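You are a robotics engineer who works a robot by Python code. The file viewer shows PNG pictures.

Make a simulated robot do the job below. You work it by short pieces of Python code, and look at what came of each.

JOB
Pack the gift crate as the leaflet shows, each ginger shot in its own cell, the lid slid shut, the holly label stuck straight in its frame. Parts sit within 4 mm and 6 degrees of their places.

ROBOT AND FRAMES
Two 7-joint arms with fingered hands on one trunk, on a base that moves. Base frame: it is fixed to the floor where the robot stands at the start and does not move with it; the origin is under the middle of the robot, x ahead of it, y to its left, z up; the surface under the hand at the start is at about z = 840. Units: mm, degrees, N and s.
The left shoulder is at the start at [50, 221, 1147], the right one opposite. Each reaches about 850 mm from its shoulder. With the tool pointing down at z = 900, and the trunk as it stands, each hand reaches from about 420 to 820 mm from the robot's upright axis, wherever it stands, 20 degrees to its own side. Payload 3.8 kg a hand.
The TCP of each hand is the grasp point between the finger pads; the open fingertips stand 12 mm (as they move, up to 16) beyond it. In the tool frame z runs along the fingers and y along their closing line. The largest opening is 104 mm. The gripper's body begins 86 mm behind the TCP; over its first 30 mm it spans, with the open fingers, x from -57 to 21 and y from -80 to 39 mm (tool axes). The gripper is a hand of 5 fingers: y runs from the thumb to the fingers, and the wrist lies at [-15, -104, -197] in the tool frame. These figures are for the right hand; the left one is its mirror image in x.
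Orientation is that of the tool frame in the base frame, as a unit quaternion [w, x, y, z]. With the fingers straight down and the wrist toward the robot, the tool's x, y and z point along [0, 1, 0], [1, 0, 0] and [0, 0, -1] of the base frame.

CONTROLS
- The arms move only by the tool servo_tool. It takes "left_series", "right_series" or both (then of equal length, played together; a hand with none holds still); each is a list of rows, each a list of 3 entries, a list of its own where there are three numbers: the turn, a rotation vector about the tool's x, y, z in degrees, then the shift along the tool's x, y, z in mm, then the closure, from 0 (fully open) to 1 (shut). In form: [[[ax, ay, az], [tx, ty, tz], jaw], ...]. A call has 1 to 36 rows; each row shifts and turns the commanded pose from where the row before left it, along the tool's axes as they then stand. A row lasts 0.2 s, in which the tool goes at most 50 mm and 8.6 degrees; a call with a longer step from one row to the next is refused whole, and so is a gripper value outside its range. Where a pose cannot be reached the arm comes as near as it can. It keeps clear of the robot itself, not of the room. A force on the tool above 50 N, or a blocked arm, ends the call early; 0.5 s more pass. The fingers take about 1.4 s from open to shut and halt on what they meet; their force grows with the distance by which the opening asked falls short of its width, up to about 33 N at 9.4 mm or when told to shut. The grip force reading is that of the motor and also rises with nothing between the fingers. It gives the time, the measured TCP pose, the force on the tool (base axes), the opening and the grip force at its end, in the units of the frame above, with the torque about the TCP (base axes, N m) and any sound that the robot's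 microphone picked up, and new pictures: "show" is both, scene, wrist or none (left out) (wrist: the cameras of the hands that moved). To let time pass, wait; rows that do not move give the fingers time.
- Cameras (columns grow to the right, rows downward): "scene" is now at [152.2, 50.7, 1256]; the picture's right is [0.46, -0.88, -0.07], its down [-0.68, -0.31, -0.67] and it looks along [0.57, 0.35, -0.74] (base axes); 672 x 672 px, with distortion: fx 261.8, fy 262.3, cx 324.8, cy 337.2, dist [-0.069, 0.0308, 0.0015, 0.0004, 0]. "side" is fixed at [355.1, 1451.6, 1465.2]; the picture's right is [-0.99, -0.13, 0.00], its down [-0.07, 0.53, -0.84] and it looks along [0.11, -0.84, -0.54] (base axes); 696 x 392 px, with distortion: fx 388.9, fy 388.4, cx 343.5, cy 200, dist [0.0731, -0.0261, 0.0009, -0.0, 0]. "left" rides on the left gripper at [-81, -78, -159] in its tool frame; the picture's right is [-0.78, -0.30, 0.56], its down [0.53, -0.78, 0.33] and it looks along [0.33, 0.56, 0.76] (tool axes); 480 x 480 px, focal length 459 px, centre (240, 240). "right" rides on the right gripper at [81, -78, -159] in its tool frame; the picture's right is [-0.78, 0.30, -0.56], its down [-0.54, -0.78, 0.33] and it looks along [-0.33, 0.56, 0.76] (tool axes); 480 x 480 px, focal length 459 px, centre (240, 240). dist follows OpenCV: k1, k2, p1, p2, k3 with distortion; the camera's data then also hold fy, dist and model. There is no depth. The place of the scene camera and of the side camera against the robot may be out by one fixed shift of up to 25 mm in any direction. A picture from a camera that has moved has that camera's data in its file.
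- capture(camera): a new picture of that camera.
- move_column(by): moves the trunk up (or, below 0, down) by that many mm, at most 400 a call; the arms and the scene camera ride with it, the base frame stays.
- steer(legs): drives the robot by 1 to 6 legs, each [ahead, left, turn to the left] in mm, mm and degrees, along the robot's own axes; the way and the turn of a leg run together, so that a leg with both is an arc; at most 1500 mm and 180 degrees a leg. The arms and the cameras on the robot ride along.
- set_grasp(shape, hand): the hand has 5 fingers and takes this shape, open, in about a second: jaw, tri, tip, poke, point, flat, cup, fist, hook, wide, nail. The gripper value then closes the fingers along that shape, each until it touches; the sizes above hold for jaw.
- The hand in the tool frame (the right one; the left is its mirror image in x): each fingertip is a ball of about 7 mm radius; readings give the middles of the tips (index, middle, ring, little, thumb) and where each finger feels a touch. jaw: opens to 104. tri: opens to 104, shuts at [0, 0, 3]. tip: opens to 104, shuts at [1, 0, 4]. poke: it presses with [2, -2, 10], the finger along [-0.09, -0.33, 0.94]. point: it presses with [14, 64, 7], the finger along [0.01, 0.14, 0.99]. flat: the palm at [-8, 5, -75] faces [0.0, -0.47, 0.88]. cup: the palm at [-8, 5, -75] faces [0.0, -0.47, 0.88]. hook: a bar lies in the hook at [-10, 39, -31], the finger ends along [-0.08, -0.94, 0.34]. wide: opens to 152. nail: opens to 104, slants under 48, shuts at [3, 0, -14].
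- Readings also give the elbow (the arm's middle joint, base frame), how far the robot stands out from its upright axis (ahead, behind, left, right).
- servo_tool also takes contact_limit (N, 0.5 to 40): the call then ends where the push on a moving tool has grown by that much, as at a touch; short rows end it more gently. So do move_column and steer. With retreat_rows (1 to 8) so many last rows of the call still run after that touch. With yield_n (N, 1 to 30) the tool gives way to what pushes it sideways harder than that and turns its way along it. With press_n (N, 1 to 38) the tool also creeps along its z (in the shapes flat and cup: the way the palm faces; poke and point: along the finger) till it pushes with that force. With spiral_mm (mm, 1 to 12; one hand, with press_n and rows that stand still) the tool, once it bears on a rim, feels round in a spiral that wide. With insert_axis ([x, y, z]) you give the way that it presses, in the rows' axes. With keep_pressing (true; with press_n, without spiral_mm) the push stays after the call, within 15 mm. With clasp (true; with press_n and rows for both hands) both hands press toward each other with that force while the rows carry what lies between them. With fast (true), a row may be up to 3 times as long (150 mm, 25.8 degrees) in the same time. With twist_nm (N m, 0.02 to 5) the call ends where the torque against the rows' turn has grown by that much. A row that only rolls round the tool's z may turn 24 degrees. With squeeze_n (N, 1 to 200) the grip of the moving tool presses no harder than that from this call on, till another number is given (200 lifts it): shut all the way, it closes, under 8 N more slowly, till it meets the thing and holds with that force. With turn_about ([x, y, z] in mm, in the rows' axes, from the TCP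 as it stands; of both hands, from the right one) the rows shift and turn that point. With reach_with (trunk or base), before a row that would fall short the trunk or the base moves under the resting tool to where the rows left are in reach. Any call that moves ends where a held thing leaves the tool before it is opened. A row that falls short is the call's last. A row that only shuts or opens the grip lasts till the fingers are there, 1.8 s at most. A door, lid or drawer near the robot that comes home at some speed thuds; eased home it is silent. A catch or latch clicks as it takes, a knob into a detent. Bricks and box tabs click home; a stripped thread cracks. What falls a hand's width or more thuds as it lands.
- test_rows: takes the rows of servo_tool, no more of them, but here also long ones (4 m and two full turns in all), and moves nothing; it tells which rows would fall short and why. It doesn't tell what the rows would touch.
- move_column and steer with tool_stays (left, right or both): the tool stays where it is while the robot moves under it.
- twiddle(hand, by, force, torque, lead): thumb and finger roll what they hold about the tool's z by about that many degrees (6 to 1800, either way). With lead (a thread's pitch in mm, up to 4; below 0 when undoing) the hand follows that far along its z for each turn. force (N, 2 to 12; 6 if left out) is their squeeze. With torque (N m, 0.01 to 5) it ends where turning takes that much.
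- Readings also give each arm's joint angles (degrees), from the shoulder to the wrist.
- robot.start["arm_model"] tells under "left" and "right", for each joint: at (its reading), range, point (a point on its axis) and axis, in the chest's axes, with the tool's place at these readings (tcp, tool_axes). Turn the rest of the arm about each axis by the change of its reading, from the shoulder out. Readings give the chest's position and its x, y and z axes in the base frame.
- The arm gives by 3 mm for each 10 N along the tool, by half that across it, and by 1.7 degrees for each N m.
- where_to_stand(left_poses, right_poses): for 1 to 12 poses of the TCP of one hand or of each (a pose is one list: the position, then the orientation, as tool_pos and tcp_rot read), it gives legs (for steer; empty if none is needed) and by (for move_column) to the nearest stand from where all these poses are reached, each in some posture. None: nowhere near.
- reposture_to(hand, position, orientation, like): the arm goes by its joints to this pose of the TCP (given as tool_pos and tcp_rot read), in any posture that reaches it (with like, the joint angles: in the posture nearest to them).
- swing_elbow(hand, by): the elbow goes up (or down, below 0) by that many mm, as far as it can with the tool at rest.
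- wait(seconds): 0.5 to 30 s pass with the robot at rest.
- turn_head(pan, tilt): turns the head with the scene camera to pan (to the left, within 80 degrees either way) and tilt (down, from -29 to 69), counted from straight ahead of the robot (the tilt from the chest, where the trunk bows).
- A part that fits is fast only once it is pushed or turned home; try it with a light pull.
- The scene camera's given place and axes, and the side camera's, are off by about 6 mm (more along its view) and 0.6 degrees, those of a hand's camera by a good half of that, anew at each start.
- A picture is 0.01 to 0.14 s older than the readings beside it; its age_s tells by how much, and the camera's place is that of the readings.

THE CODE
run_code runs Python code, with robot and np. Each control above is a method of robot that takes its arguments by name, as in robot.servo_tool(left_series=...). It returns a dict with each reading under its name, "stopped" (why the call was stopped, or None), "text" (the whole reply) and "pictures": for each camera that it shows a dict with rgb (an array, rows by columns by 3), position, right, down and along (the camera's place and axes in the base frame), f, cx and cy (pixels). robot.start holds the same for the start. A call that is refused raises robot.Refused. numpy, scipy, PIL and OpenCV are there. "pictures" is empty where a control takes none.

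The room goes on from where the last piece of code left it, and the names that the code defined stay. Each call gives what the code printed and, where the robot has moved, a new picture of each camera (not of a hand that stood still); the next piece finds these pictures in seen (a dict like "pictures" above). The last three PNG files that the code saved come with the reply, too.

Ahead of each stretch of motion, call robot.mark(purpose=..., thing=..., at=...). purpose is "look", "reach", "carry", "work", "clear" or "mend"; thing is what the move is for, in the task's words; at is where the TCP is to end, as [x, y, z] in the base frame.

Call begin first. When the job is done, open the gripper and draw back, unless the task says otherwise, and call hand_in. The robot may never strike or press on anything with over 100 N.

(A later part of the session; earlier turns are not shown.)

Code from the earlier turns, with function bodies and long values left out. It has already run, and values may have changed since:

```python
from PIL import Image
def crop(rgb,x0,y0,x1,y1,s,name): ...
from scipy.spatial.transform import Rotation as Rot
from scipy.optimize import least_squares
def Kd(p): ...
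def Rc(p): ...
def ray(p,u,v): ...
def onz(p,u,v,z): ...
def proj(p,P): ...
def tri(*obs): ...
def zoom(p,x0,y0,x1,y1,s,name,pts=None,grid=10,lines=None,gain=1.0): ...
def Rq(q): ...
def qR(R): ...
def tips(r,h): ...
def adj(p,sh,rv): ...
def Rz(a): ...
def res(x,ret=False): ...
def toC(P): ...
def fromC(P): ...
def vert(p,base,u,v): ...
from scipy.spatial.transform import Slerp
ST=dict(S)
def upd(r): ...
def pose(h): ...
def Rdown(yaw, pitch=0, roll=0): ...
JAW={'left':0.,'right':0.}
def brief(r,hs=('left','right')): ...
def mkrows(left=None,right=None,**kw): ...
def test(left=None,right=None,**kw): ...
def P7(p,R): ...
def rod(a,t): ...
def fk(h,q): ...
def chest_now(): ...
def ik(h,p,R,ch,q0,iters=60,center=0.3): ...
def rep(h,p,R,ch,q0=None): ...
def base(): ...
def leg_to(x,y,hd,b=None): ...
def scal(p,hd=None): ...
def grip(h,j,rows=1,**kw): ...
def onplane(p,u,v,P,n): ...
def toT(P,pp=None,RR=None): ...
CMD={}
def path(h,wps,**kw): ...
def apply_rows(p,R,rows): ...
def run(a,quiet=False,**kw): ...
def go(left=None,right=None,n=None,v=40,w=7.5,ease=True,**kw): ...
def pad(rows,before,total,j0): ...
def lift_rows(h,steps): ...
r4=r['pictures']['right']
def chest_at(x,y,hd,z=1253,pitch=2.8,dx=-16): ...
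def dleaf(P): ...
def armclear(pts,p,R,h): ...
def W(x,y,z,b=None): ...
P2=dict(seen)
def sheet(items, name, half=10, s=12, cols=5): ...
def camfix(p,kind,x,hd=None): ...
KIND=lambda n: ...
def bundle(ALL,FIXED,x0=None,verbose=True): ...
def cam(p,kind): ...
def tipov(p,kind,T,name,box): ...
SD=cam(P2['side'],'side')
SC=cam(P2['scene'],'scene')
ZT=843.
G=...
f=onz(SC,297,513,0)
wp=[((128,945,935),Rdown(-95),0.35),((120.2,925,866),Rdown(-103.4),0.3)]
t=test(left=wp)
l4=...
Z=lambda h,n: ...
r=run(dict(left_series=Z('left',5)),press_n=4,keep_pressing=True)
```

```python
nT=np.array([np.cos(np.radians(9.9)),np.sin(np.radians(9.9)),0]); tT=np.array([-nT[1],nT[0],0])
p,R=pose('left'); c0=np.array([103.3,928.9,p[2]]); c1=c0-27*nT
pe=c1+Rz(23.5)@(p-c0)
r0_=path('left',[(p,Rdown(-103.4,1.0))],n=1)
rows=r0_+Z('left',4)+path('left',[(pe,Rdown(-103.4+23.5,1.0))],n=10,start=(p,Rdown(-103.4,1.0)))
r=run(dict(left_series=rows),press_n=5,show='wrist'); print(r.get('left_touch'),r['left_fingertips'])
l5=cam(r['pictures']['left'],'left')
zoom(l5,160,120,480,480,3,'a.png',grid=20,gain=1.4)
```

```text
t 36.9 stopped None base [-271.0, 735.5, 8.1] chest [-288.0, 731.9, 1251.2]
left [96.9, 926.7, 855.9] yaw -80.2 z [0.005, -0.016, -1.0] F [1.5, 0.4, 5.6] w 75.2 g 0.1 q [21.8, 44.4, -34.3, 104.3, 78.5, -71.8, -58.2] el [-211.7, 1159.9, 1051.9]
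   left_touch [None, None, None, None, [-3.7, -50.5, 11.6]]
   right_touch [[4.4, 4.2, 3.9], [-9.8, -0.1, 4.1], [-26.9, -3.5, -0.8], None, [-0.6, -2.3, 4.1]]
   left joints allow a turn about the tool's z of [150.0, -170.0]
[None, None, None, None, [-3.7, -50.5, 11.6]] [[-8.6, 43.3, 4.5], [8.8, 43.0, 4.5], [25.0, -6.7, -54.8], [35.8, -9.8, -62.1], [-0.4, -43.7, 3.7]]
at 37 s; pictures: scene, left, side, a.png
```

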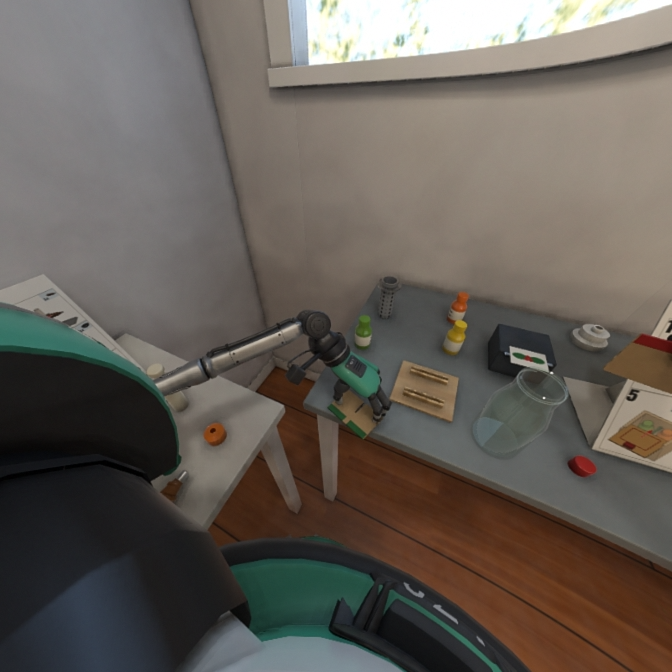

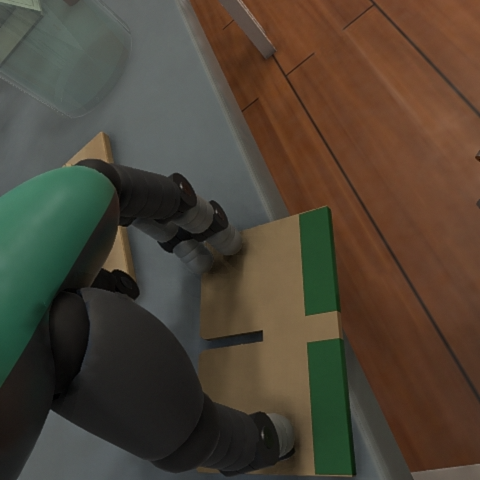

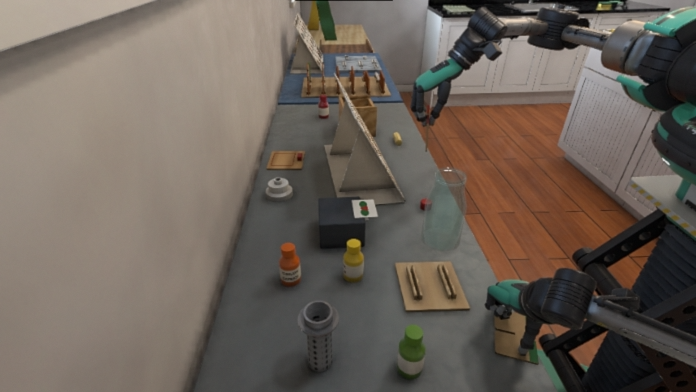

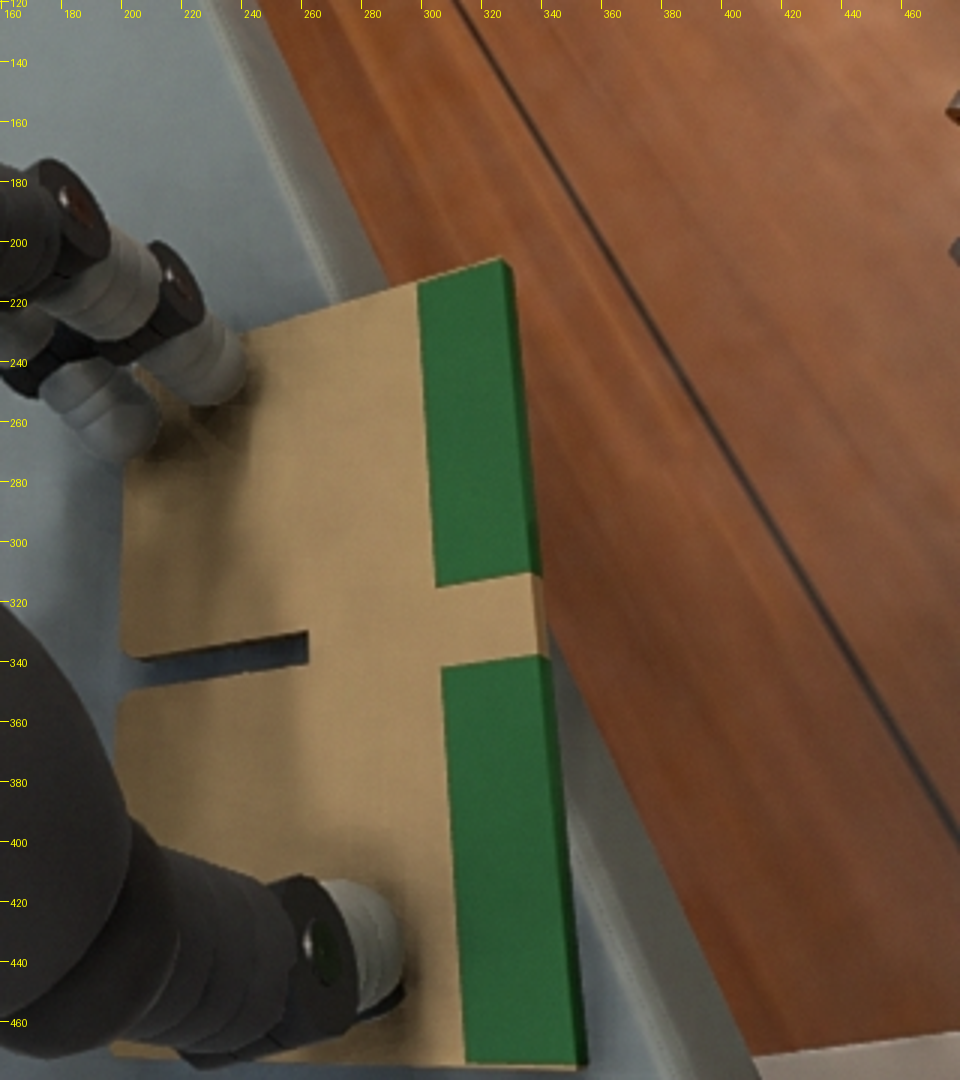

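```python
E0=np.array([66.3,922.3,0])
def nt(P): d=np.array(P)-E0; return np.array([d@nT,d@tT,P[2]])
for n,uv in dict(C=(327.5,205.5),D=(351.5,474.5),A=(197,471),slot=(262,335)).items(): print(n,onz(l5,*uv,846.5),nt(onz(l5,*uv,846.5)))
for uv in [(271,219),(352,412),(381,479),(230,120)]: print('edge',nt(onz(l5,*uv,842.5)))
for uv in [(289,213),(343,331),(411,472)]: print('lower edge', [nt(onz(l5,*uv,z)) for z in (818,812)])
print([nt(t) for t in tips(ST,'left')], ST['left_moment'])
r6=robot.capture(camera='right')['pictures']['right']
Image.fromarray(np.hstack([r4['rgb'][200:480,80:420],r6['rgb'][200:480,80:420]])).resize((1360,560),Image.BICUBIC).save('c.png')
```

```text
C [ 45.5 884.4 846.5] [-27.  -33.8 846.5]
D [ 64.4 986.8 846.5] [  9.2  63.8 846.5]
A [130.7 975.  846.5] [ 72.5  40.8 846.5]
slot [ 88.9 929.3 846.5] [ 23.5   3.  846.5]
edge [  0.5 -48.2 842.5]
edge [  1.5  45.2 842.5]
edge [  1.5  68.  842.5]
edge [  -0.7 -123.   842.5]
lower edge [array([ -2. , -63.1, 818. ]), array([ -0.3, -67.5, 812. ])]
lower edge [array([ -1.4,   8. , 818. ]), array([  0.3,   5.8, 812. ])]
lower edge [array([ -2.1,  67.9, 818. ]), array([ -0.4,  67.5, 812. ])]
[array([ 22.2, -44.3, 852.1]), array([ 39.6, -44. , 852.1]), array([ 55.8,   6.6, 910.6]), array([ 66.6,   9.8, 917.9]), array([ 30.6,  42.7, 851.5])] [0.27, 0.04, -0.09]
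at 37 s; pictures: c.png
```

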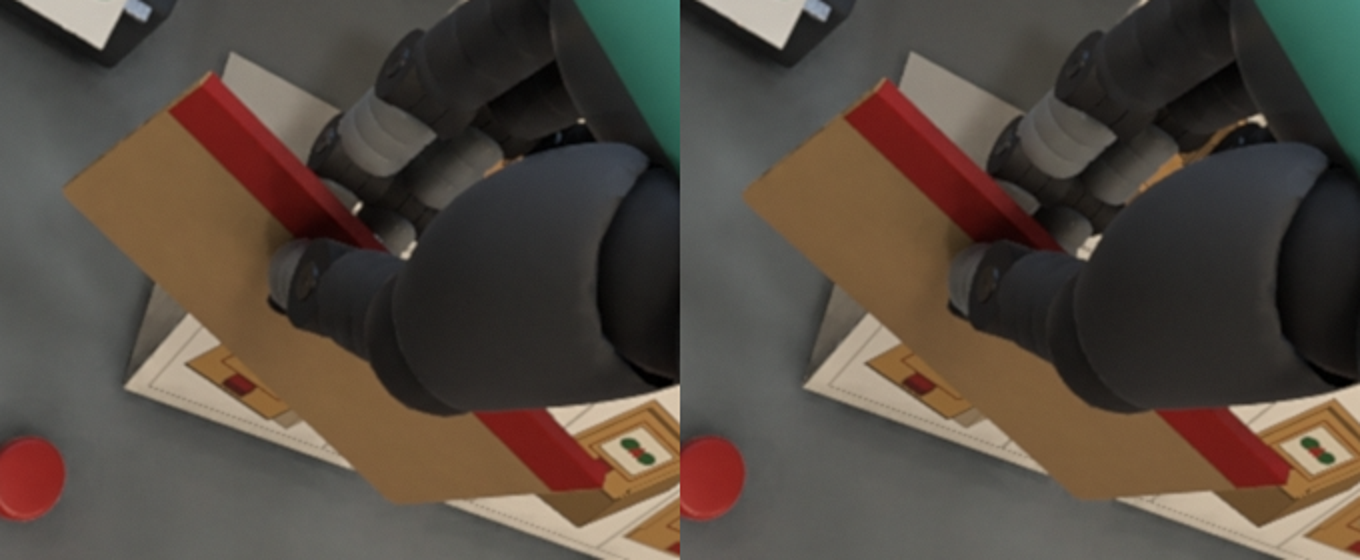

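```python
def NT(n,t,z): return E0+n*nT+t*tT+np.array([0,0,z])
p,R=pose('left'); Rp=Rdown(-80.1+7)
robot.mark(purpose='mend',thing='green divider',at=list(map(float,NT(54,-3,853.5))))
wp=[(p+[0,0,9],Rdown(-80,0.5),0.3),(NT(60,-2,869),Rdown(-76),0.44),(NT(85,-3.7,865),Rp,0.44),(NT(87,-3.7,853.6),Rp,0.44)]
r=go(left=wp,v=10,contact_limit=5); print(r.get('left_touch'),[nt(t) for t in tips(ST,'left')])
if r['stopped'] is None:
    r=go(left=[(NT(54.5,-3,853.6),Rp,0.44)],v=5,contact_limit=6,show='wrist'); print(r.get('left_touch'),[nt(t) for t in tips(ST,'left')])
l6=cam(seen['left'] if not r['pictures'] else r['pictures']['left'],'left')
zoom(l6,160,120,480,480,3,'a.png',grid=20,gain=1.4)
```

```text
t 40.3 stopped None base [-271.0, 735.5, 8.1] chest [-287.8, 732.2, 1251.2]
left [149.4, 935.1, 852.3] yaw -72.8 z [-0.001, -0.004, -1.0] F [-0.2, 0.0, -0.1] w 59.9 g 0.1 q [28.6, 38.5, -35.5, 93.8, 75.2, -71.7, -55.0] el [-180.5, 1141.4, 1044.4]
   right_touch [[4.6, 4.1, 3.9], [-9.9, 0.5, 3.7], [-26.9, -3.3, 0.5], None, [-0.6, -2.3, 4.1]]
   left joints allow a turn about the tool's z of [140.0, -170.0]
None [array([ 81.7, -38.6, 848.6]), array([ 97.7, -36.8, 848.6]), array([107.3,  10.7, 908.3]), array([120.4,  11.3, 914.6]), array([ 79.3,  35.5, 849.6])]
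t 42.2 stopped None base [-271.0, 735.5, 8.1] chest [-288.0, 732.0, 1251.2]
left [118.8, 929.7, 851.8] yaw -72.9 z [0.003, -0.006, -1.0] F [1.2, -0.1, 2.9] w 59.5 g 0.1 q [23.2, 42.4, -34.5, 101.6, 74.5, -69.5, -52.1] el [-204.5, 1152.6, 1047.1]
   left_touch [None, [13.2, 36.2, 11.6], None, None, [-2.4, -41.9, 12.4]]
   right_touch [[4.4, 4.4, 4.0], [-10.6, 0.4, 4.4], [-26.6, -2.6, -0.8], None, [-1.2, -1.4, 4.8]]
   left joints allow a turn about the tool's z of [150.0, -170.0]
[None, [13.2, 36.2, 11.6], None, None, [-2.4, -41.9, 12.4]] [array([ 50.5, -38.7, 848.1]), array([ 66.5, -36.9, 848.2]), array([ 76. ,  10.7, 907.9]), array([ 89.1,  11.3, 914.2]), array([ 48.3,  35.4, 849. ])]
at 42 s; pictures: scene, left, side, a.png
```

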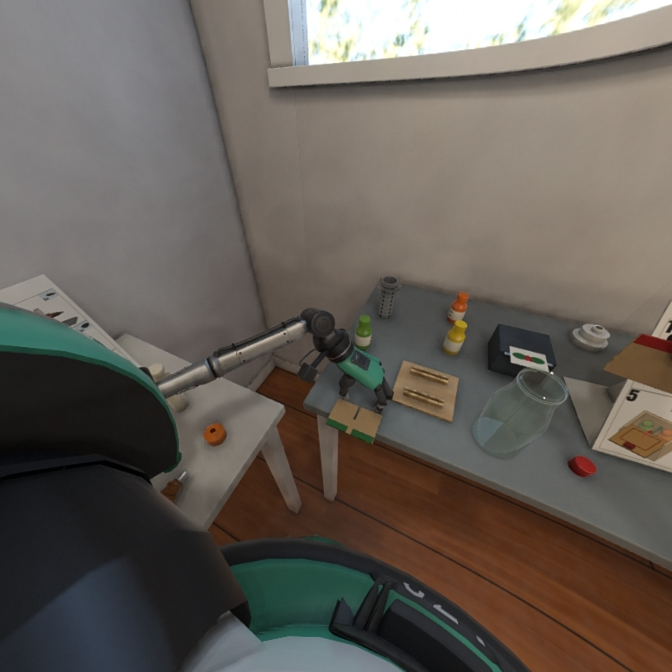

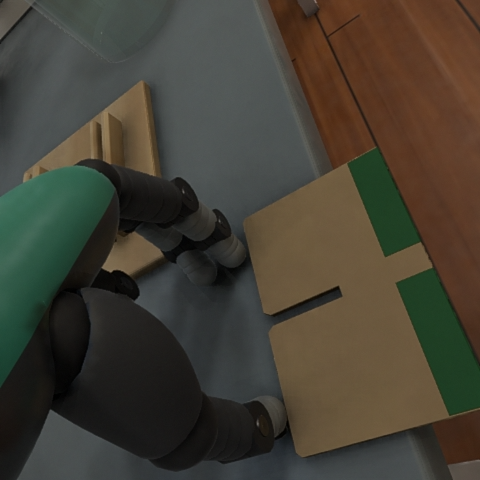

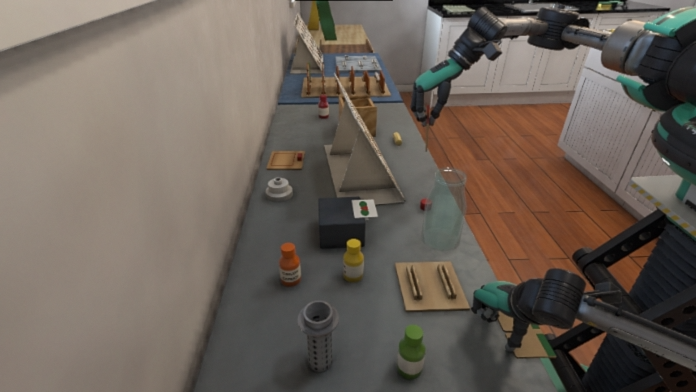

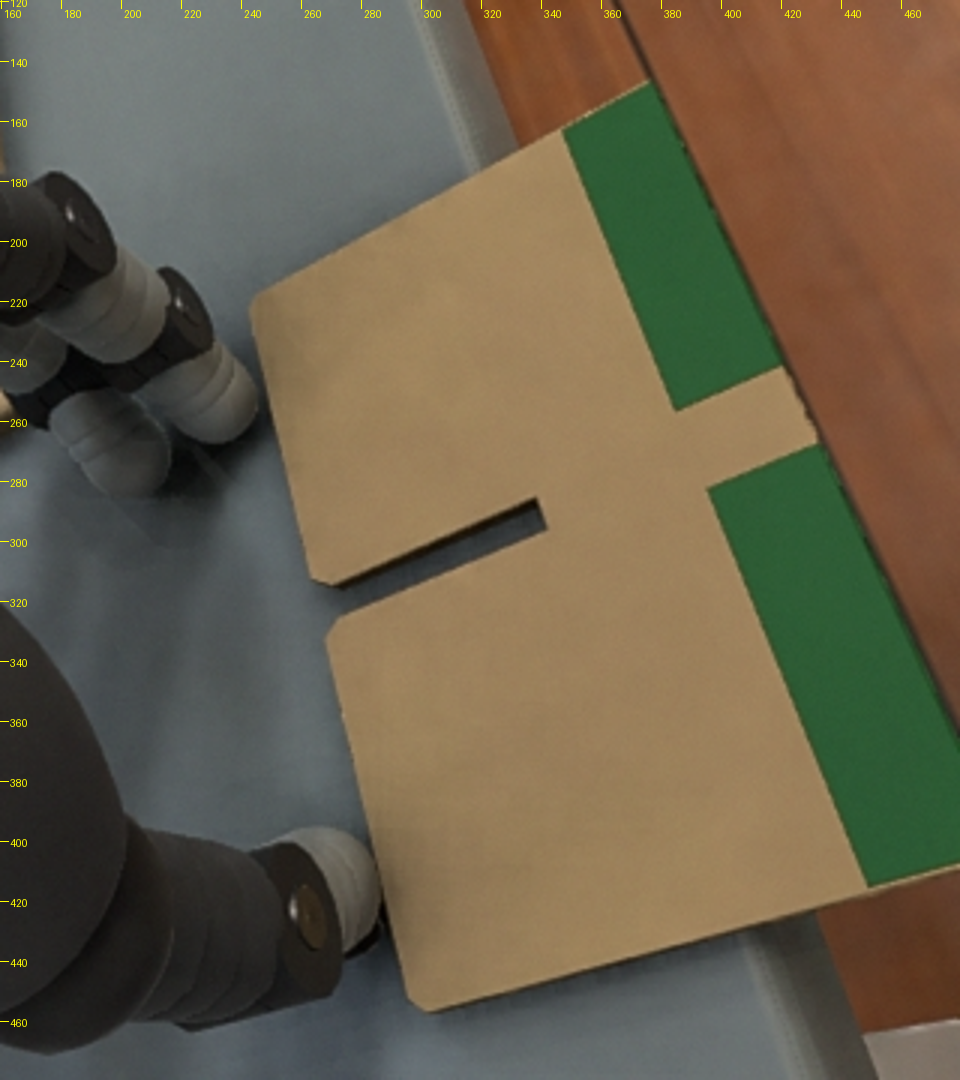

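```python
for z in (845,846.5):
  for n,uv in dict(C=(376,146.5),B=(241.5,219.5),A=(297,457.5),slot=(340,290.5),gapR=(419.5,241),gapL=(432.5,267)).items(): print(z,n,nt(onz(l6,*uv,z)))
for uv in [(318,177),(410,431),(430,479),(299,120)]: print('edge',nt(onz(l6,*uv,841)))
def Rup(hd,pitch=0):
    z=Rz(hd)@np.array([np.cos(np.radians(pitch)),0,-np.sin(np.radians(pitch))]); x=Rz(hd)@np.array([0,-1.,0]); y=np.cross(z,x)
    return np.array([x,y,z]).T
print(Rup(9.9))
ch=chest_now(); q=np.array(ST['left_joint angles'])
for p,R in [(NT(-60,15,843),Rup(9)),(NT(-13,15,843),Rup(9))]:
    q=rep('left',p,R,ch,q)
test(left=[(NT(54,0,920),Rdown(-73)),(NT(-20,10,930),Rot.from_matrix(Rdown(-73)).as_matrix()),(NT(-50,15,860),Rup(9))])
```

```text
845 C [-26.3 -54.4 845. ]
845 B [ 42.9 -54.9 845. ]
845 A [ 43.2  50.5 845. ]
845 slot [  8.1  -2.  845. ]
845 gapR [-26.2  -7.5 845. ]
845 gapL [-26.4   3.6 845. ]
846.5 C [-26.4 -53.3 846.5]
846.5 B [ 42.2 -53.8 846.5]
846.5 A [ 42.4  50.7 846.5]
846.5 slot [  7.7  -1.4 846.5]
846.5 gapR [-26.3  -6.8 846.5]
846.5 gapL [-26.6   4.1 846.5]
edge [  2.1 -58.  841. ]
edge [  2.   51.5 841. ]
edge [  1.2  66.1 841. ]
edge [  1.4 -94.1 841. ]
[[ 0.2  0.   1. ]
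 [-1.   0.   0.2]
 [ 0.  -1.   0. ]]
left [  5. 927. 843.] err 0.0 margin 16 [ -1.8  52.2 -70.  128.4 -43.4 -71.2 -88. ] elbow [-316.3 1166.9 1048.4] wrist [-187.9  881.   947.5]
left [ 51. 935. 843.] err 0.0 margin 19 [  1.2  49.8 -64.5 125.3 -36.4 -67.3 -92.6] elbow [-302.3 1161.  1040.4] wrist [-141.6  889.1  947.5]
left hand would fall short: row 14 (row 14: joint 4 at its end (1 is at the shoulder); short by 2.0 mm and 4.0 degrees; another posture of the arm reaches the last pose; with reach_with the robot looks for a place from which the rows are in reach)
left fingertips at the last pose, as now bent (base frame): [[15.0, 937.0, 821.0], [18.0, 921.0, 821.0], [-39.0, 895.0, 865.0], [-43.0, 882.0, 865.0], [15.0, 930.0, 894.0]]
at 42 s; pictures: scene, side
```

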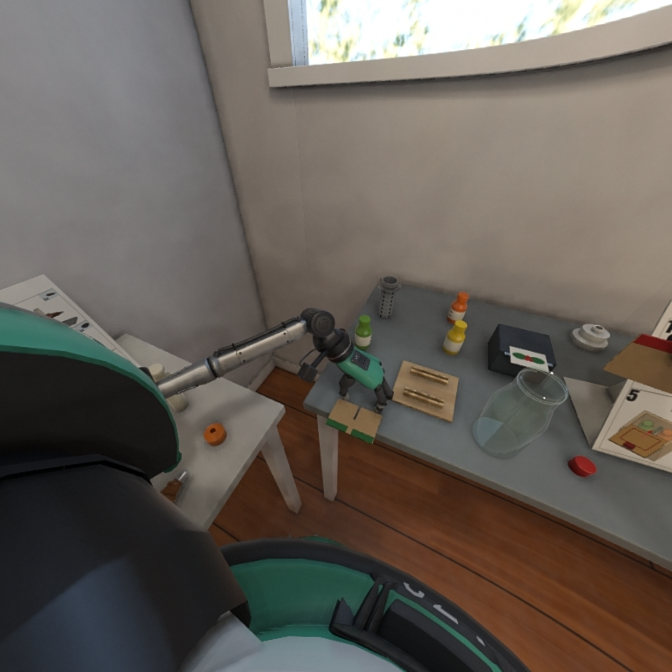

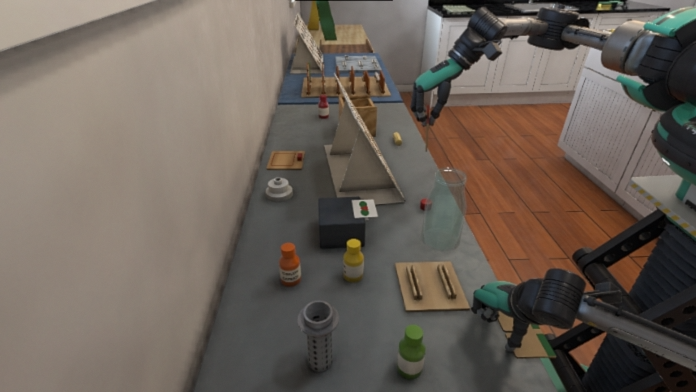

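```python
def mid(Ra,Rb,f): return Slerp([0,1],Rot.from_matrix(np.array([Ra,Rb])))(f).as_matrix()
Ra,Rb=Rdown(-73),Rup(9.8)
wpA=[(NT(59,-2,862),Ra,0.44),(NT(62,2,925),mid(Ra,Rb,0.2),0.3)]
wpB=[(NT(45,8,945),mid(Ra,Rb,0.65),0.5),(NT(-15,12,925),mid(Ra,Rb,0.95),0.72),(NT(-46,13,885),Rb,0.75),(NT(-48,13,843),Rb,0.75)]
t=test(left=wpA+wpB+[(NT(-13,13,843),Rb,0.75)])
q=np.array(ST['left_joint angles'])
for p,R in apply_rows(*pose('left'),path('left',wpA+wpB))[::2]:
    q,e,mg,pts=ik('left',p,R,ch,q,center=0.05); print(nt(p),round(e,1),q,pts[3],'cam',p+R@np.array([-88,-88,-172]),'lowest',min((p+R@np.array(v))[2] for v in [(58,50,-20),(58,45,-90),(-24,50,-20),(0,-45,10),(30,45,10),(58,-40,-129)]).round())
```

```text
every row is in reach
left fingertips at the last pose, as now bent (base frame): [[52.0, 942.0, 804.0], [55.0, 925.0, 804.0], [-2.0, 899.0, 848.0], [-5.0, 886.0, 849.0], [52.0, 934.0, 877.0]]
[ 58.3   0.3 870.7] 0.0 [ 27.2  44.7 -37.3 103.4  75.7 -70.1 -51. ] [-196.2 1163.2 1059.1] cam [  11.1  988.9 1041.7] lowest 861.0
[ 59.9   2.6 905.4] 0.0 [ 34.6  48.2 -42.9 109.7  72.8 -73.1 -50. ] [-181.6 1176.9 1082.9] cam [   4.4  982.3 1073.7] lowest 894.0
[ 60.3   4.  925. ] 0.0 [ 41.9  50.3 -50.3 115.1  67.7 -75.4 -51.2] [-168.3 1184.9 1103.3] cam [  -5.8  974.7 1087.8] lowest 910.0
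[ 58.5   5.6 933.6] 0.0 [ 48.   51.7 -58.8 120.5  59.9 -77.2 -53.6] [-158.6 1189.5 1119.1] cam [ -19.9  968.9 1087.6] lowest 915.0
[ 53.7   7.4 939.9] 0.0 [ 52.9  52.6 -67.6 126.5  49.7 -79.5 -56.6] [-152.4 1192.3 1130.6] cam [ -37.6  966.4 1081.8] lowest 914.0
[ 46.3   9.2 942.9] 0.0 [ 55.4  53.1 -76.1 132.1  36.9 -82.2 -60.7] [-150.8 1193.5 1134.9] cam [ -56.7  967.9 1070.8] lowest 906.0
[ 33.8  10.7 941.7] 0.0 [ 54.   53.7 -83.6 136.7  21.1 -85.  -66.3] [-157.3 1194.2 1129.2] cam [ -78.3  972.8 1055.3] lowest 897.0
[  9.2  12.2 934.1] 0.0 [ 46.8  54.9 -89.2 140.3   1.4 -87.2 -73.6] [-179.4 1195.2 1111.9] cam [-108.6  978.7 1034.9] lowest 885.0
[-20.7  13.6 920.4] 0.0 [ 34.5  56.7 -91.2 140.6 -19.5 -86.3 -81.4] [-216.5 1195.5 1091.9] cam [-141.   984.7 1011.2] lowest 870.0
[-48.8  13.9 867.3] 0.0 [ 20.3  54.9 -89.2 132.3 -35.5 -80.6 -81.6] [-254.1 1184.4 1066.7] cam [-169.1  984.8  954.5] lowest 817.0
at 42 s; pictures: scene, side
```

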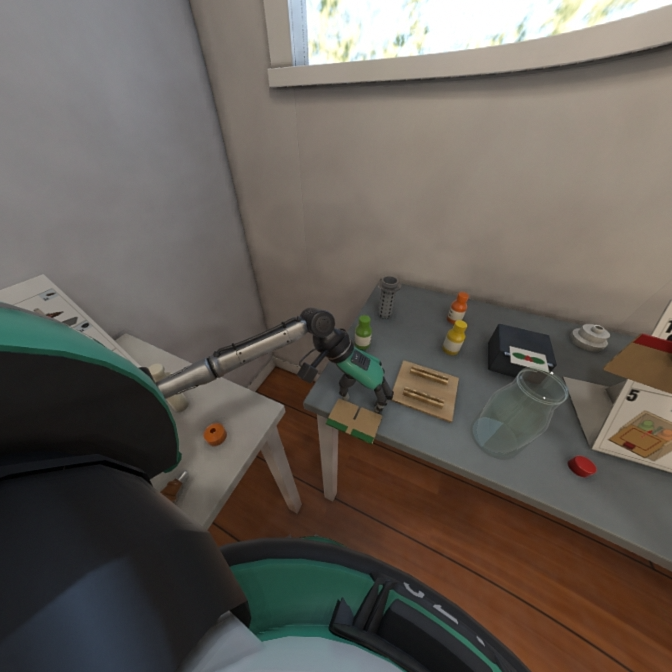

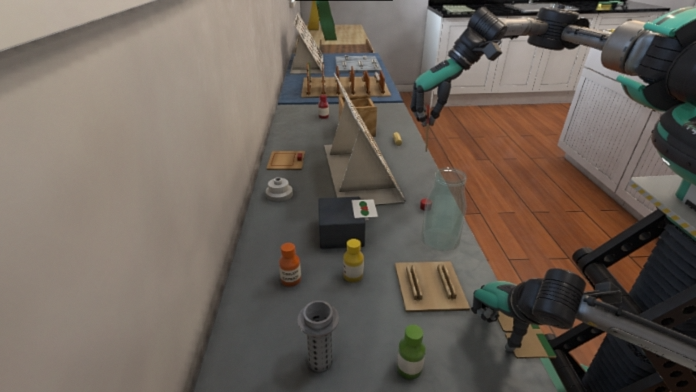

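```python
robot.mark(purpose='mend',thing='green divider',at=list(map(float,NT(-13,13,843))))
r=go(left=wpA,v=20)
r=upd(robot.set_grasp(shape='jaw',hand='left')); JAW['left']=0.
wpB=[(NT(45,8,945),mid(Ra,Rb,0.65),0.5),(NT(-15,12,928),mid(Ra,Rb,0.93),0.72),(NT(-50,13,892),Rb,0.75),(NT(-50,13,843),Rb,0.75)]
t=test(left=wpB,v=24)
if t['text'].startswith('every row'):
    r=go(left=wpB,v=24,show='wrist'); print(r['left_fingertips'],[nt(t) for t in tips(ST,'left')])
    l7=cam(r['pictures']['left'],'left')
    GP=[NT(-26.3,-54.4,845),NT(43,-55,845),NT(43,50.5,845),NT(-26.3,50.5,845),NT(-26.3,-7.5,845),NT(-26.3,3.6,845)]
    zoom(l7,100,100,480,480,3,'a.png',grid=20,pts=proj(l7,GP),gain=1.3)
```

```text
t 43.5 stopped None base [-271.0, 735.5, 8.1] chest [-287.8, 732.1, 1251.2]
left [124.6, 936.0, 922.2] yaw -85.8 z [0.213, 0.263, -0.941] F [-0.6, 0.5, -0.2] w 74.1 g 0.1 q [33.2, 45.2, -39.9, 114.6, 64.3, -80.8, -52.8] el [-177.0, 1168.1, 1073.8]
   right_touch [[4.7, 3.8, 3.9], [-10.0, 0.3, 3.3], [-26.5, -2.9, -0.1], None, [-0.9, -2.2, 3.7]]
   left joints allow a turn about the tool's z of [170.0, -180.0]
every row is in reach
left fingertips at the last pose, as now bent (base frame): [[15.0, 933.0, 782.0], [19.0, 917.0, 781.0], [20.0, 900.0, 788.0], [6.0, 881.0, 791.0], [14.0, 927.0, 899.0]]
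t 48.5 stopped None base [-271.0, 735.5, 8.1] chest [-287.9, 732.2, 1251.2]
left [10.1, 927.5, 842.7] yaw -58.2 z [0.983, 0.181, 0.002] F [-0.8, -0.3, 0.3] w 24.9 g 0.0 q [25.5, 52.7, -97.0, 127.4, -36.1, -81.4, -76.0] el [-237.5, 1180.2, 1065.6]
   right_touch [[5.1, 4.6, 3.9], [-9.9, -0.3, 4.2], [-25.4, -2.3, 0.0], None, [-0.9, -2.0, 2.8]]
   left joints allow a turn about the tool's z of [70.0, -140.0]
[[-6.0, 20.3, 5.8], [10.9, 21.3, 4.0], [26.4, 20.5, 0.8], [42.7, 23.5, -11.5], [-0.9, -20.2, 2.4]] [array([-48.7,  20.8, 822.4]), array([-50.3,   3.8, 821.5]), array([-53.4, -11.7, 822.3]), array([-65.5, -28.1, 819.4]), array([-52.1,  15.8, 862.9])]
at 48 s; pictures: scene, left, side, a.png
```

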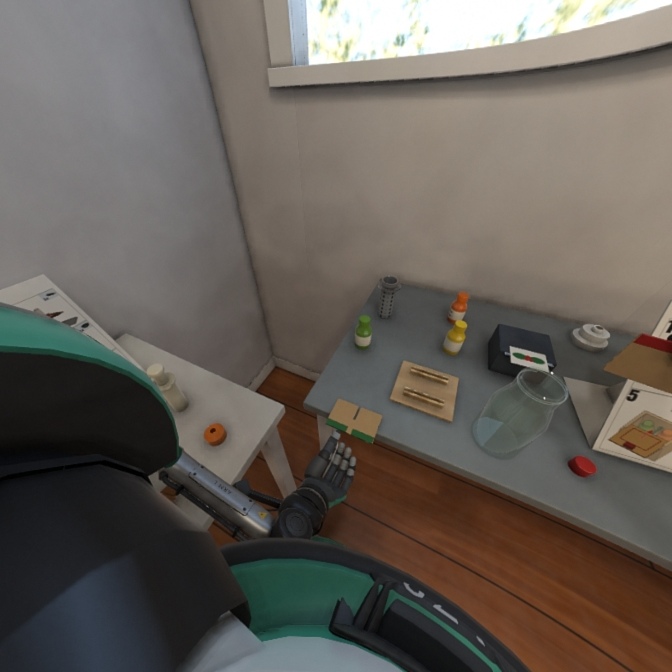

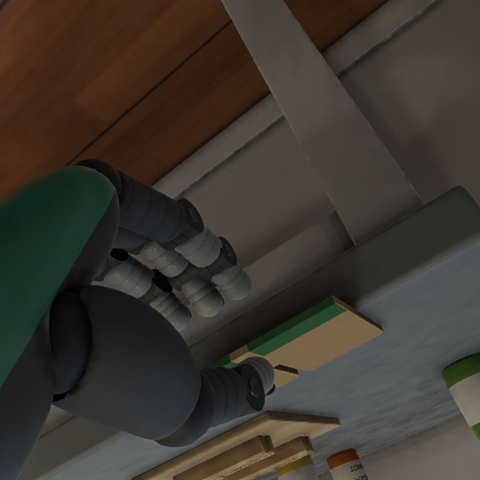

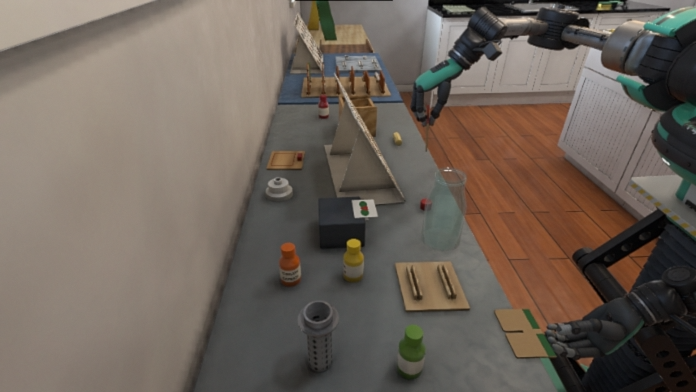

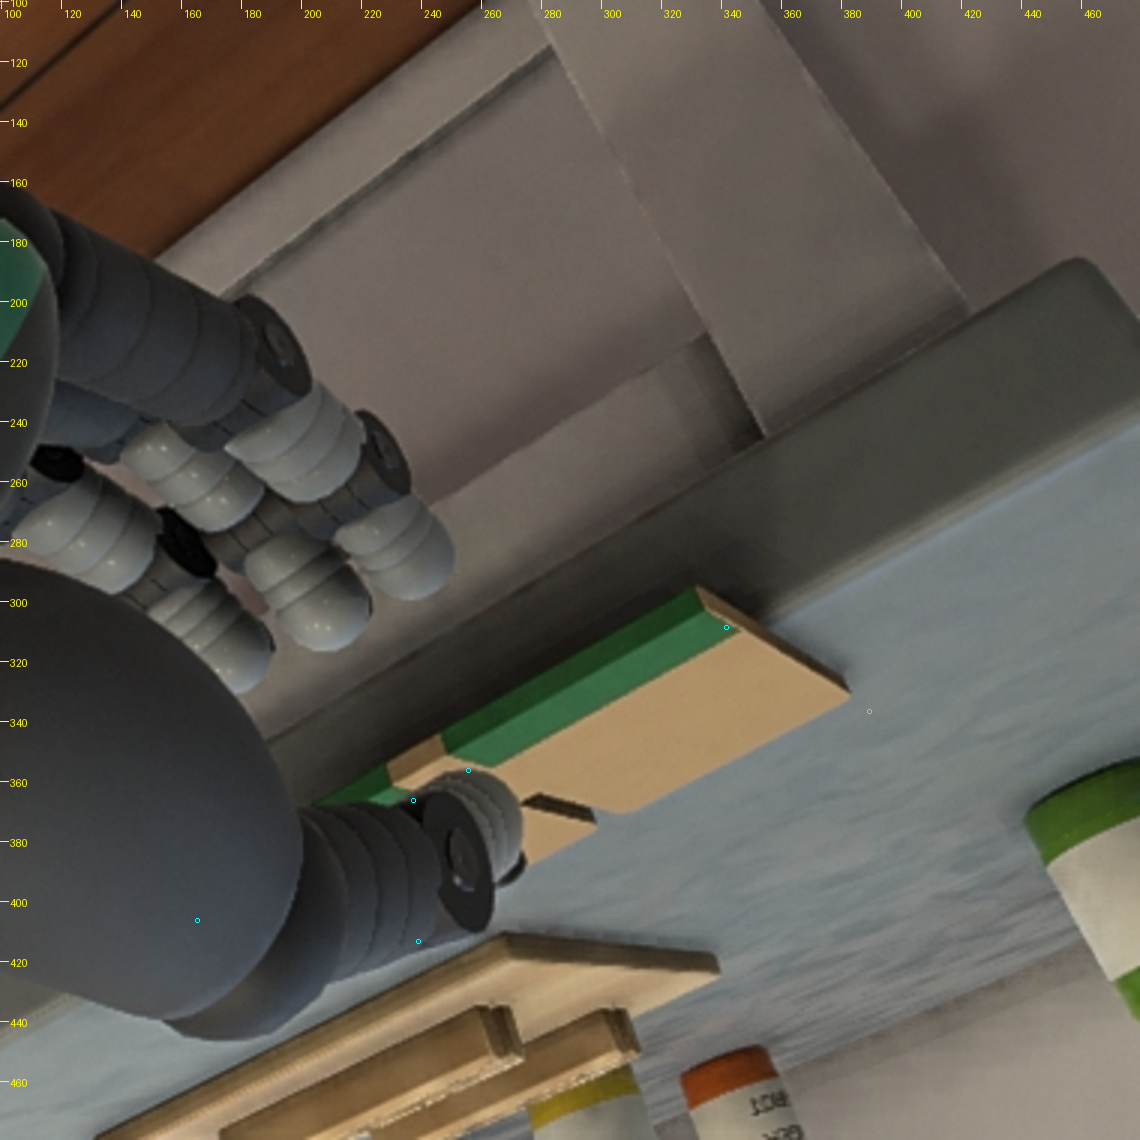

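```python
c=robot.capture(camera='left'); print(c.keys(), c['text'])
l7b=cam(c['pictures']['left'],'left'); print(l7['position'],l7b['position'],np.round(l7['along'],4).tolist(),np.round(l7b['along'],4).tolist())
print(CMD.get('left'))
zoom(l7b,200,260,400,420,5,'a.png',grid=10,pts=proj(l7b,GP),gain=1.5)
sdn=cam(robot.capture(camera='side')['pictures']['side'],'side')
zoom(sdn,485,290,615,375,8,'b.png',grid=10,pts=proj(sdn,np.r_[GP,tips(ST,'left')]),gain=1.5)
```

```text
dict_keys(['stopped', 'text', 'taken', 'pictures']) taken
[-160.5  981.3  918.9] [-160.5  981.3  918.9] [0.8111, -0.193, -0.5521] [0.8111, -0.193, -0.5521]
(array([ 14.8, 926.5, 843. ]), array([[ 0.2, -0. ,  1. ],
       [-1. ,  0. ,  0.2],
       [-0. , -1. ,  0. ]]))
at 48 s; pictures: a.png, b.png
```

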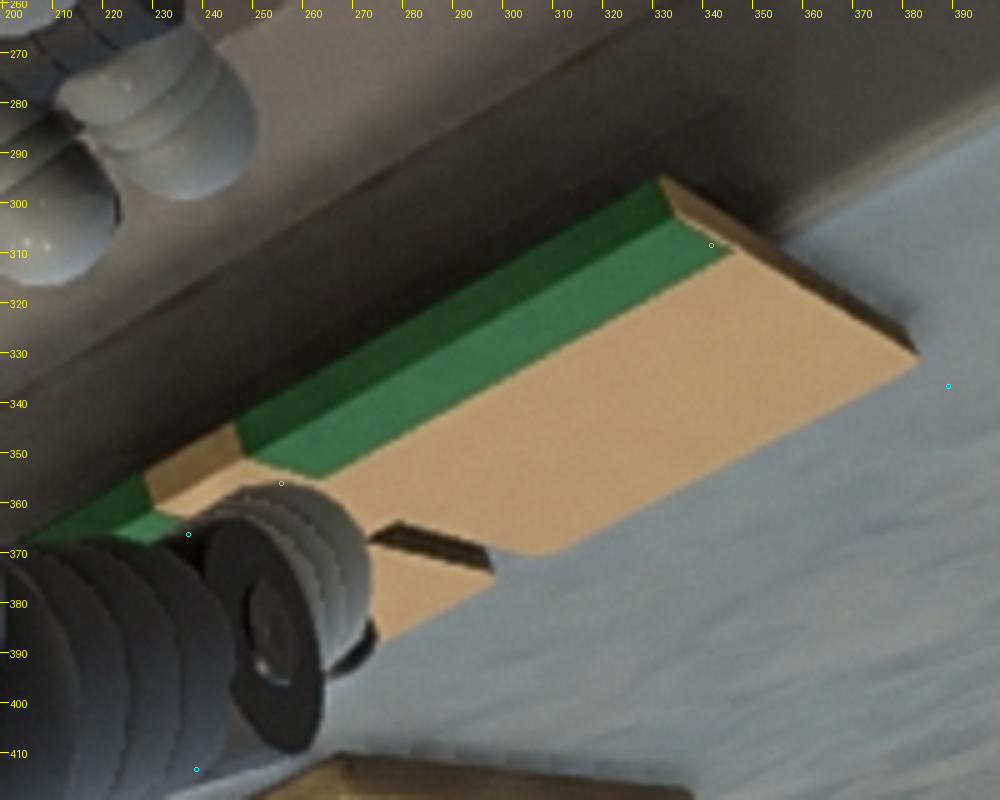

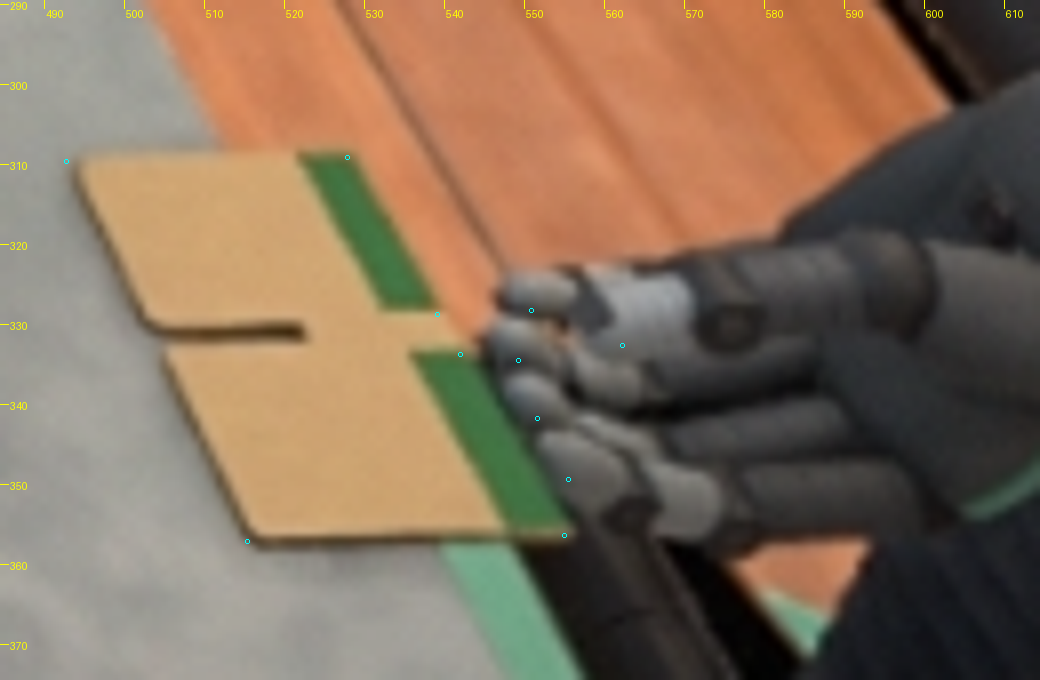

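```python
pts=[(NT(-26.3,50.5,845),(334.3,303)),(NT(41,50.5,845),(383.3,330.3)),(NT(-26.3,3.6,845),(248.3,351)),(NT(-26.3,-7.5,845),(230,361.3)),(NT(-14.3,50.5,845),(346.3,310)),(NT(-26.3,50.5,841),(331.5,294.5)),(NT(43,-6.5,845),(298.5,374.5))]
def fitshift(c,pts):
    P=np.array([a for a,b in pts]); U=np.array([b for a,b in pts])
    o=least_squares(lambda d:np.r_[(proj(c,P+d)-U).ravel(),d/6],np.zeros(3)); return o.x,o.fun[:-3]
d,e=fitshift(l7b,pts); print(d,d@nT,d@tT,e)
```

```text
[-3.5 -1.3 -2.5] -3.6210405132597296 -0.6387172529281397 [ 0.7 -0.6 -0.3  1.1  0.7 -0.3  0.5 -0.2 -1.  -1.3 -0.2  0.1 -0.4  1.9]
at 48 s; pictures: none, as the robot has not moved
```

```python
def rel(h,d,dR=None):
    p,R=CMD.get(h,pose(h)); return (p+np.array(d,float),R if dR is None else dR@R)
wp=[(*rel('left',20*nT+[0,0,-2.2]),0.8),(*rel('left',37*nT+[0,0,-2.2]),0.82)]
r=go(left=wp,v=6,contact_limit=4,show='wrist'); print(r.get('left_touch'),[nt(t) for t in tips(ST,'left')])
l8=cam(r['pictures']['left'],'left')
zoom(l8,160,220,400,420,5,'a.png',grid=10,pts=proj(l8,np.array([a for a,b in pts])+d),gain=1.5)
```

```text
t 50.5 stopped None base [-271.0, 735.5, 8.1] chest [-287.9, 732.2, 1251.2]
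left [49.4, 933.7, 838.1] yaw -84.9 z [0.984, 0.177, -0.001] F [-0.3, -1.0, 0.3] w 17.6 g 0.1 q [28.5, 51.8, -93.8, 124.1, -31.0, -77.3, -77.4] el [-222.8, 1178.8, 1065.5]
   right_touch [[4.7, 3.8, 3.9], [-10.9, 1.5, 4.0], [-27.9, -3.2, 0.2], None, [-1.4, -1.9, 2.2]]
   left joints allow a turn about the tool's z of [80.0, -140.0]
None [array([-10.8,  20.4, 821.3]), array([-10. ,   3.6, 820.5]), array([-14.6, -12.5, 821. ]), array([-26.1, -29.2, 819.3]), array([-11. ,  13.9, 855.4])]
at 51 s; pictures: scene, left, side, a.png
```

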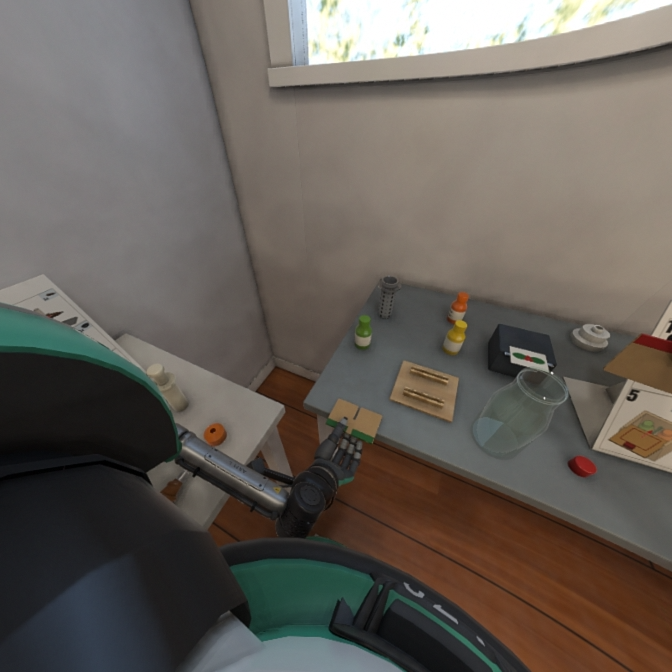

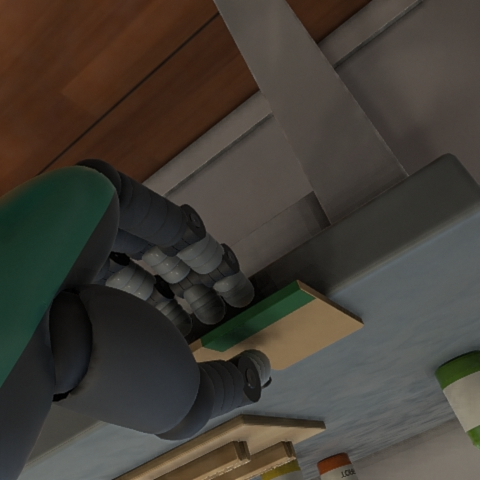

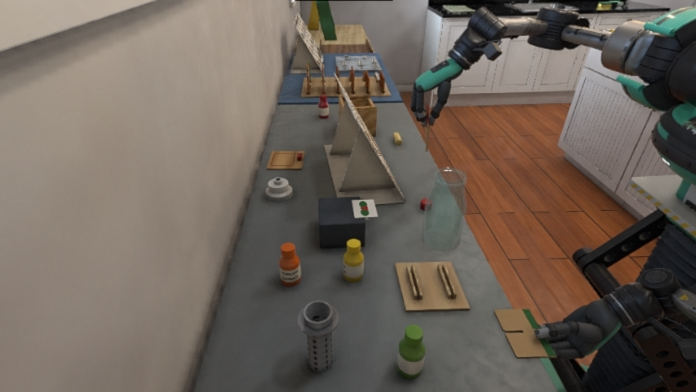

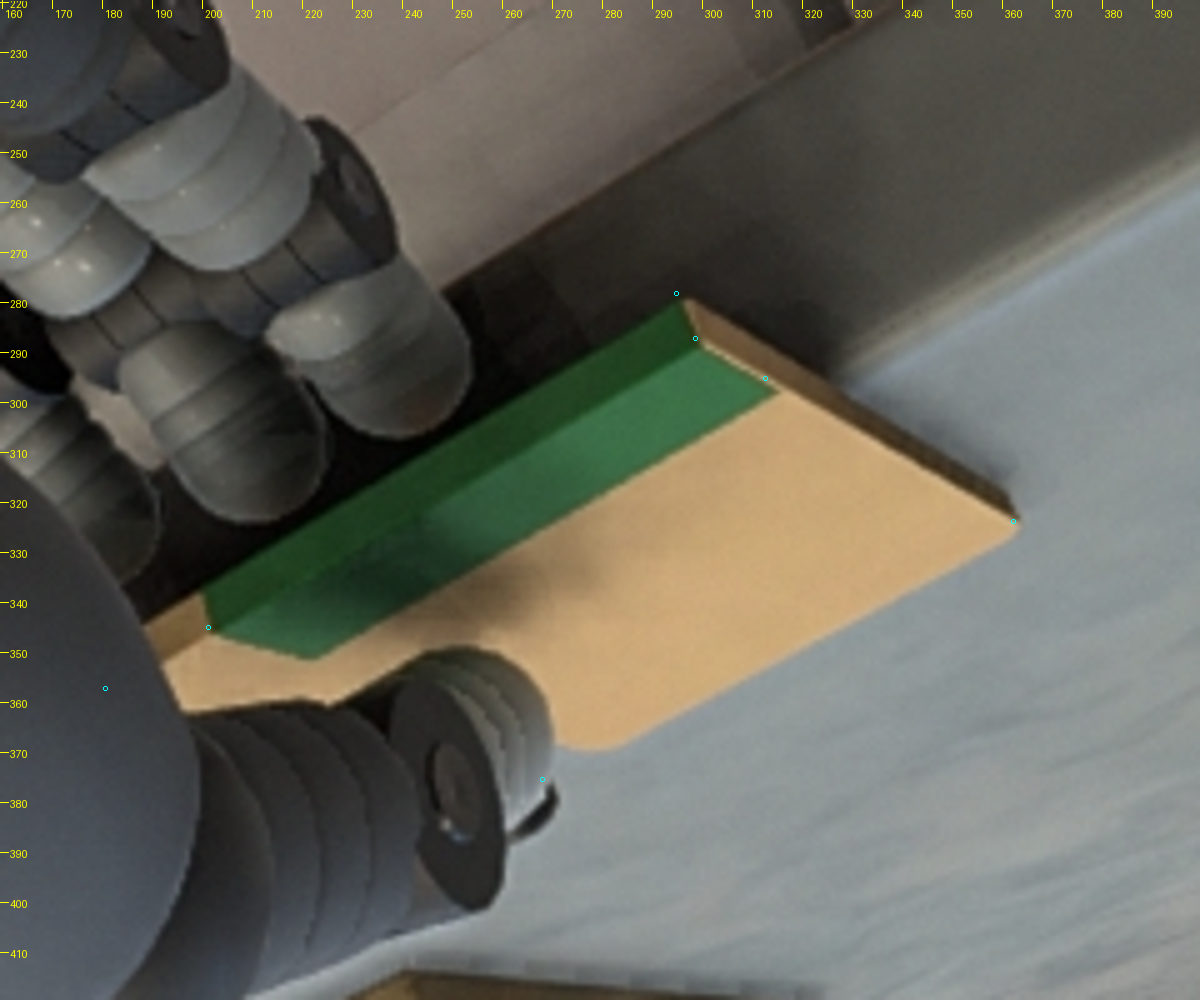

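```python
rows=path('left',[(*rel('left',[0,0,2.2]),0.86)],n=1)+[[[0,0,0],[0,0,0],1.0]]*3
r=run(dict(left_series=rows),squeeze_n=8,show='wrist'); print(r['left_fingertips'])
l9=cam(r['pictures']['left'],'left')
zoom(l9,160,220,400,420,5,'a.png',grid=10,pts=proj(l9,np.array([a for a,b in pts])+d),gain=1.5)
```

```text
t 52.2 stopped None base [-271.0, 735.5, 8.1] chest [-288.0, 732.2, 1251.2]
left [48.9, 934.0, 839.1] yaw -73.6 z [0.984, 0.176, 0.001] F [-0.2, -0.2, -0.5] w 0.0 g 7.8 q [28.6, 52.0, -93.7, 124.4, -30.9, -77.5, -77.6] el [-226.4, 1177.7, 1066.9]
   left_mean force [-0.09, 0.03, -0.07]
   left_touch [[-5.8, -1.0, 4.2], None, [26.6, -1.8, 0.0], [42.8, -1.8, -10.6], [-0.1, -5.1, 3.8]]
   right_mean force [0.1, -0.08, -0.29]
   right_touch [[4.5, 4.4, 4.0], [-11.4, 1.3, 3.9], [-26.4, -2.9, -0.5], None, [-0.7, -1.5, 3.3]]
   left joints allow a turn about the tool's z of [80.0, -140.0]
[[-5.8, 2.3, 3.6], [10.5, 5.6, 3.2], [27.4, 4.8, -0.4], [43.3, 3.0, -10.9], [-0.1, -9.8, 4.6]]
at 52 s; pictures: scene, left, side, a.png
```

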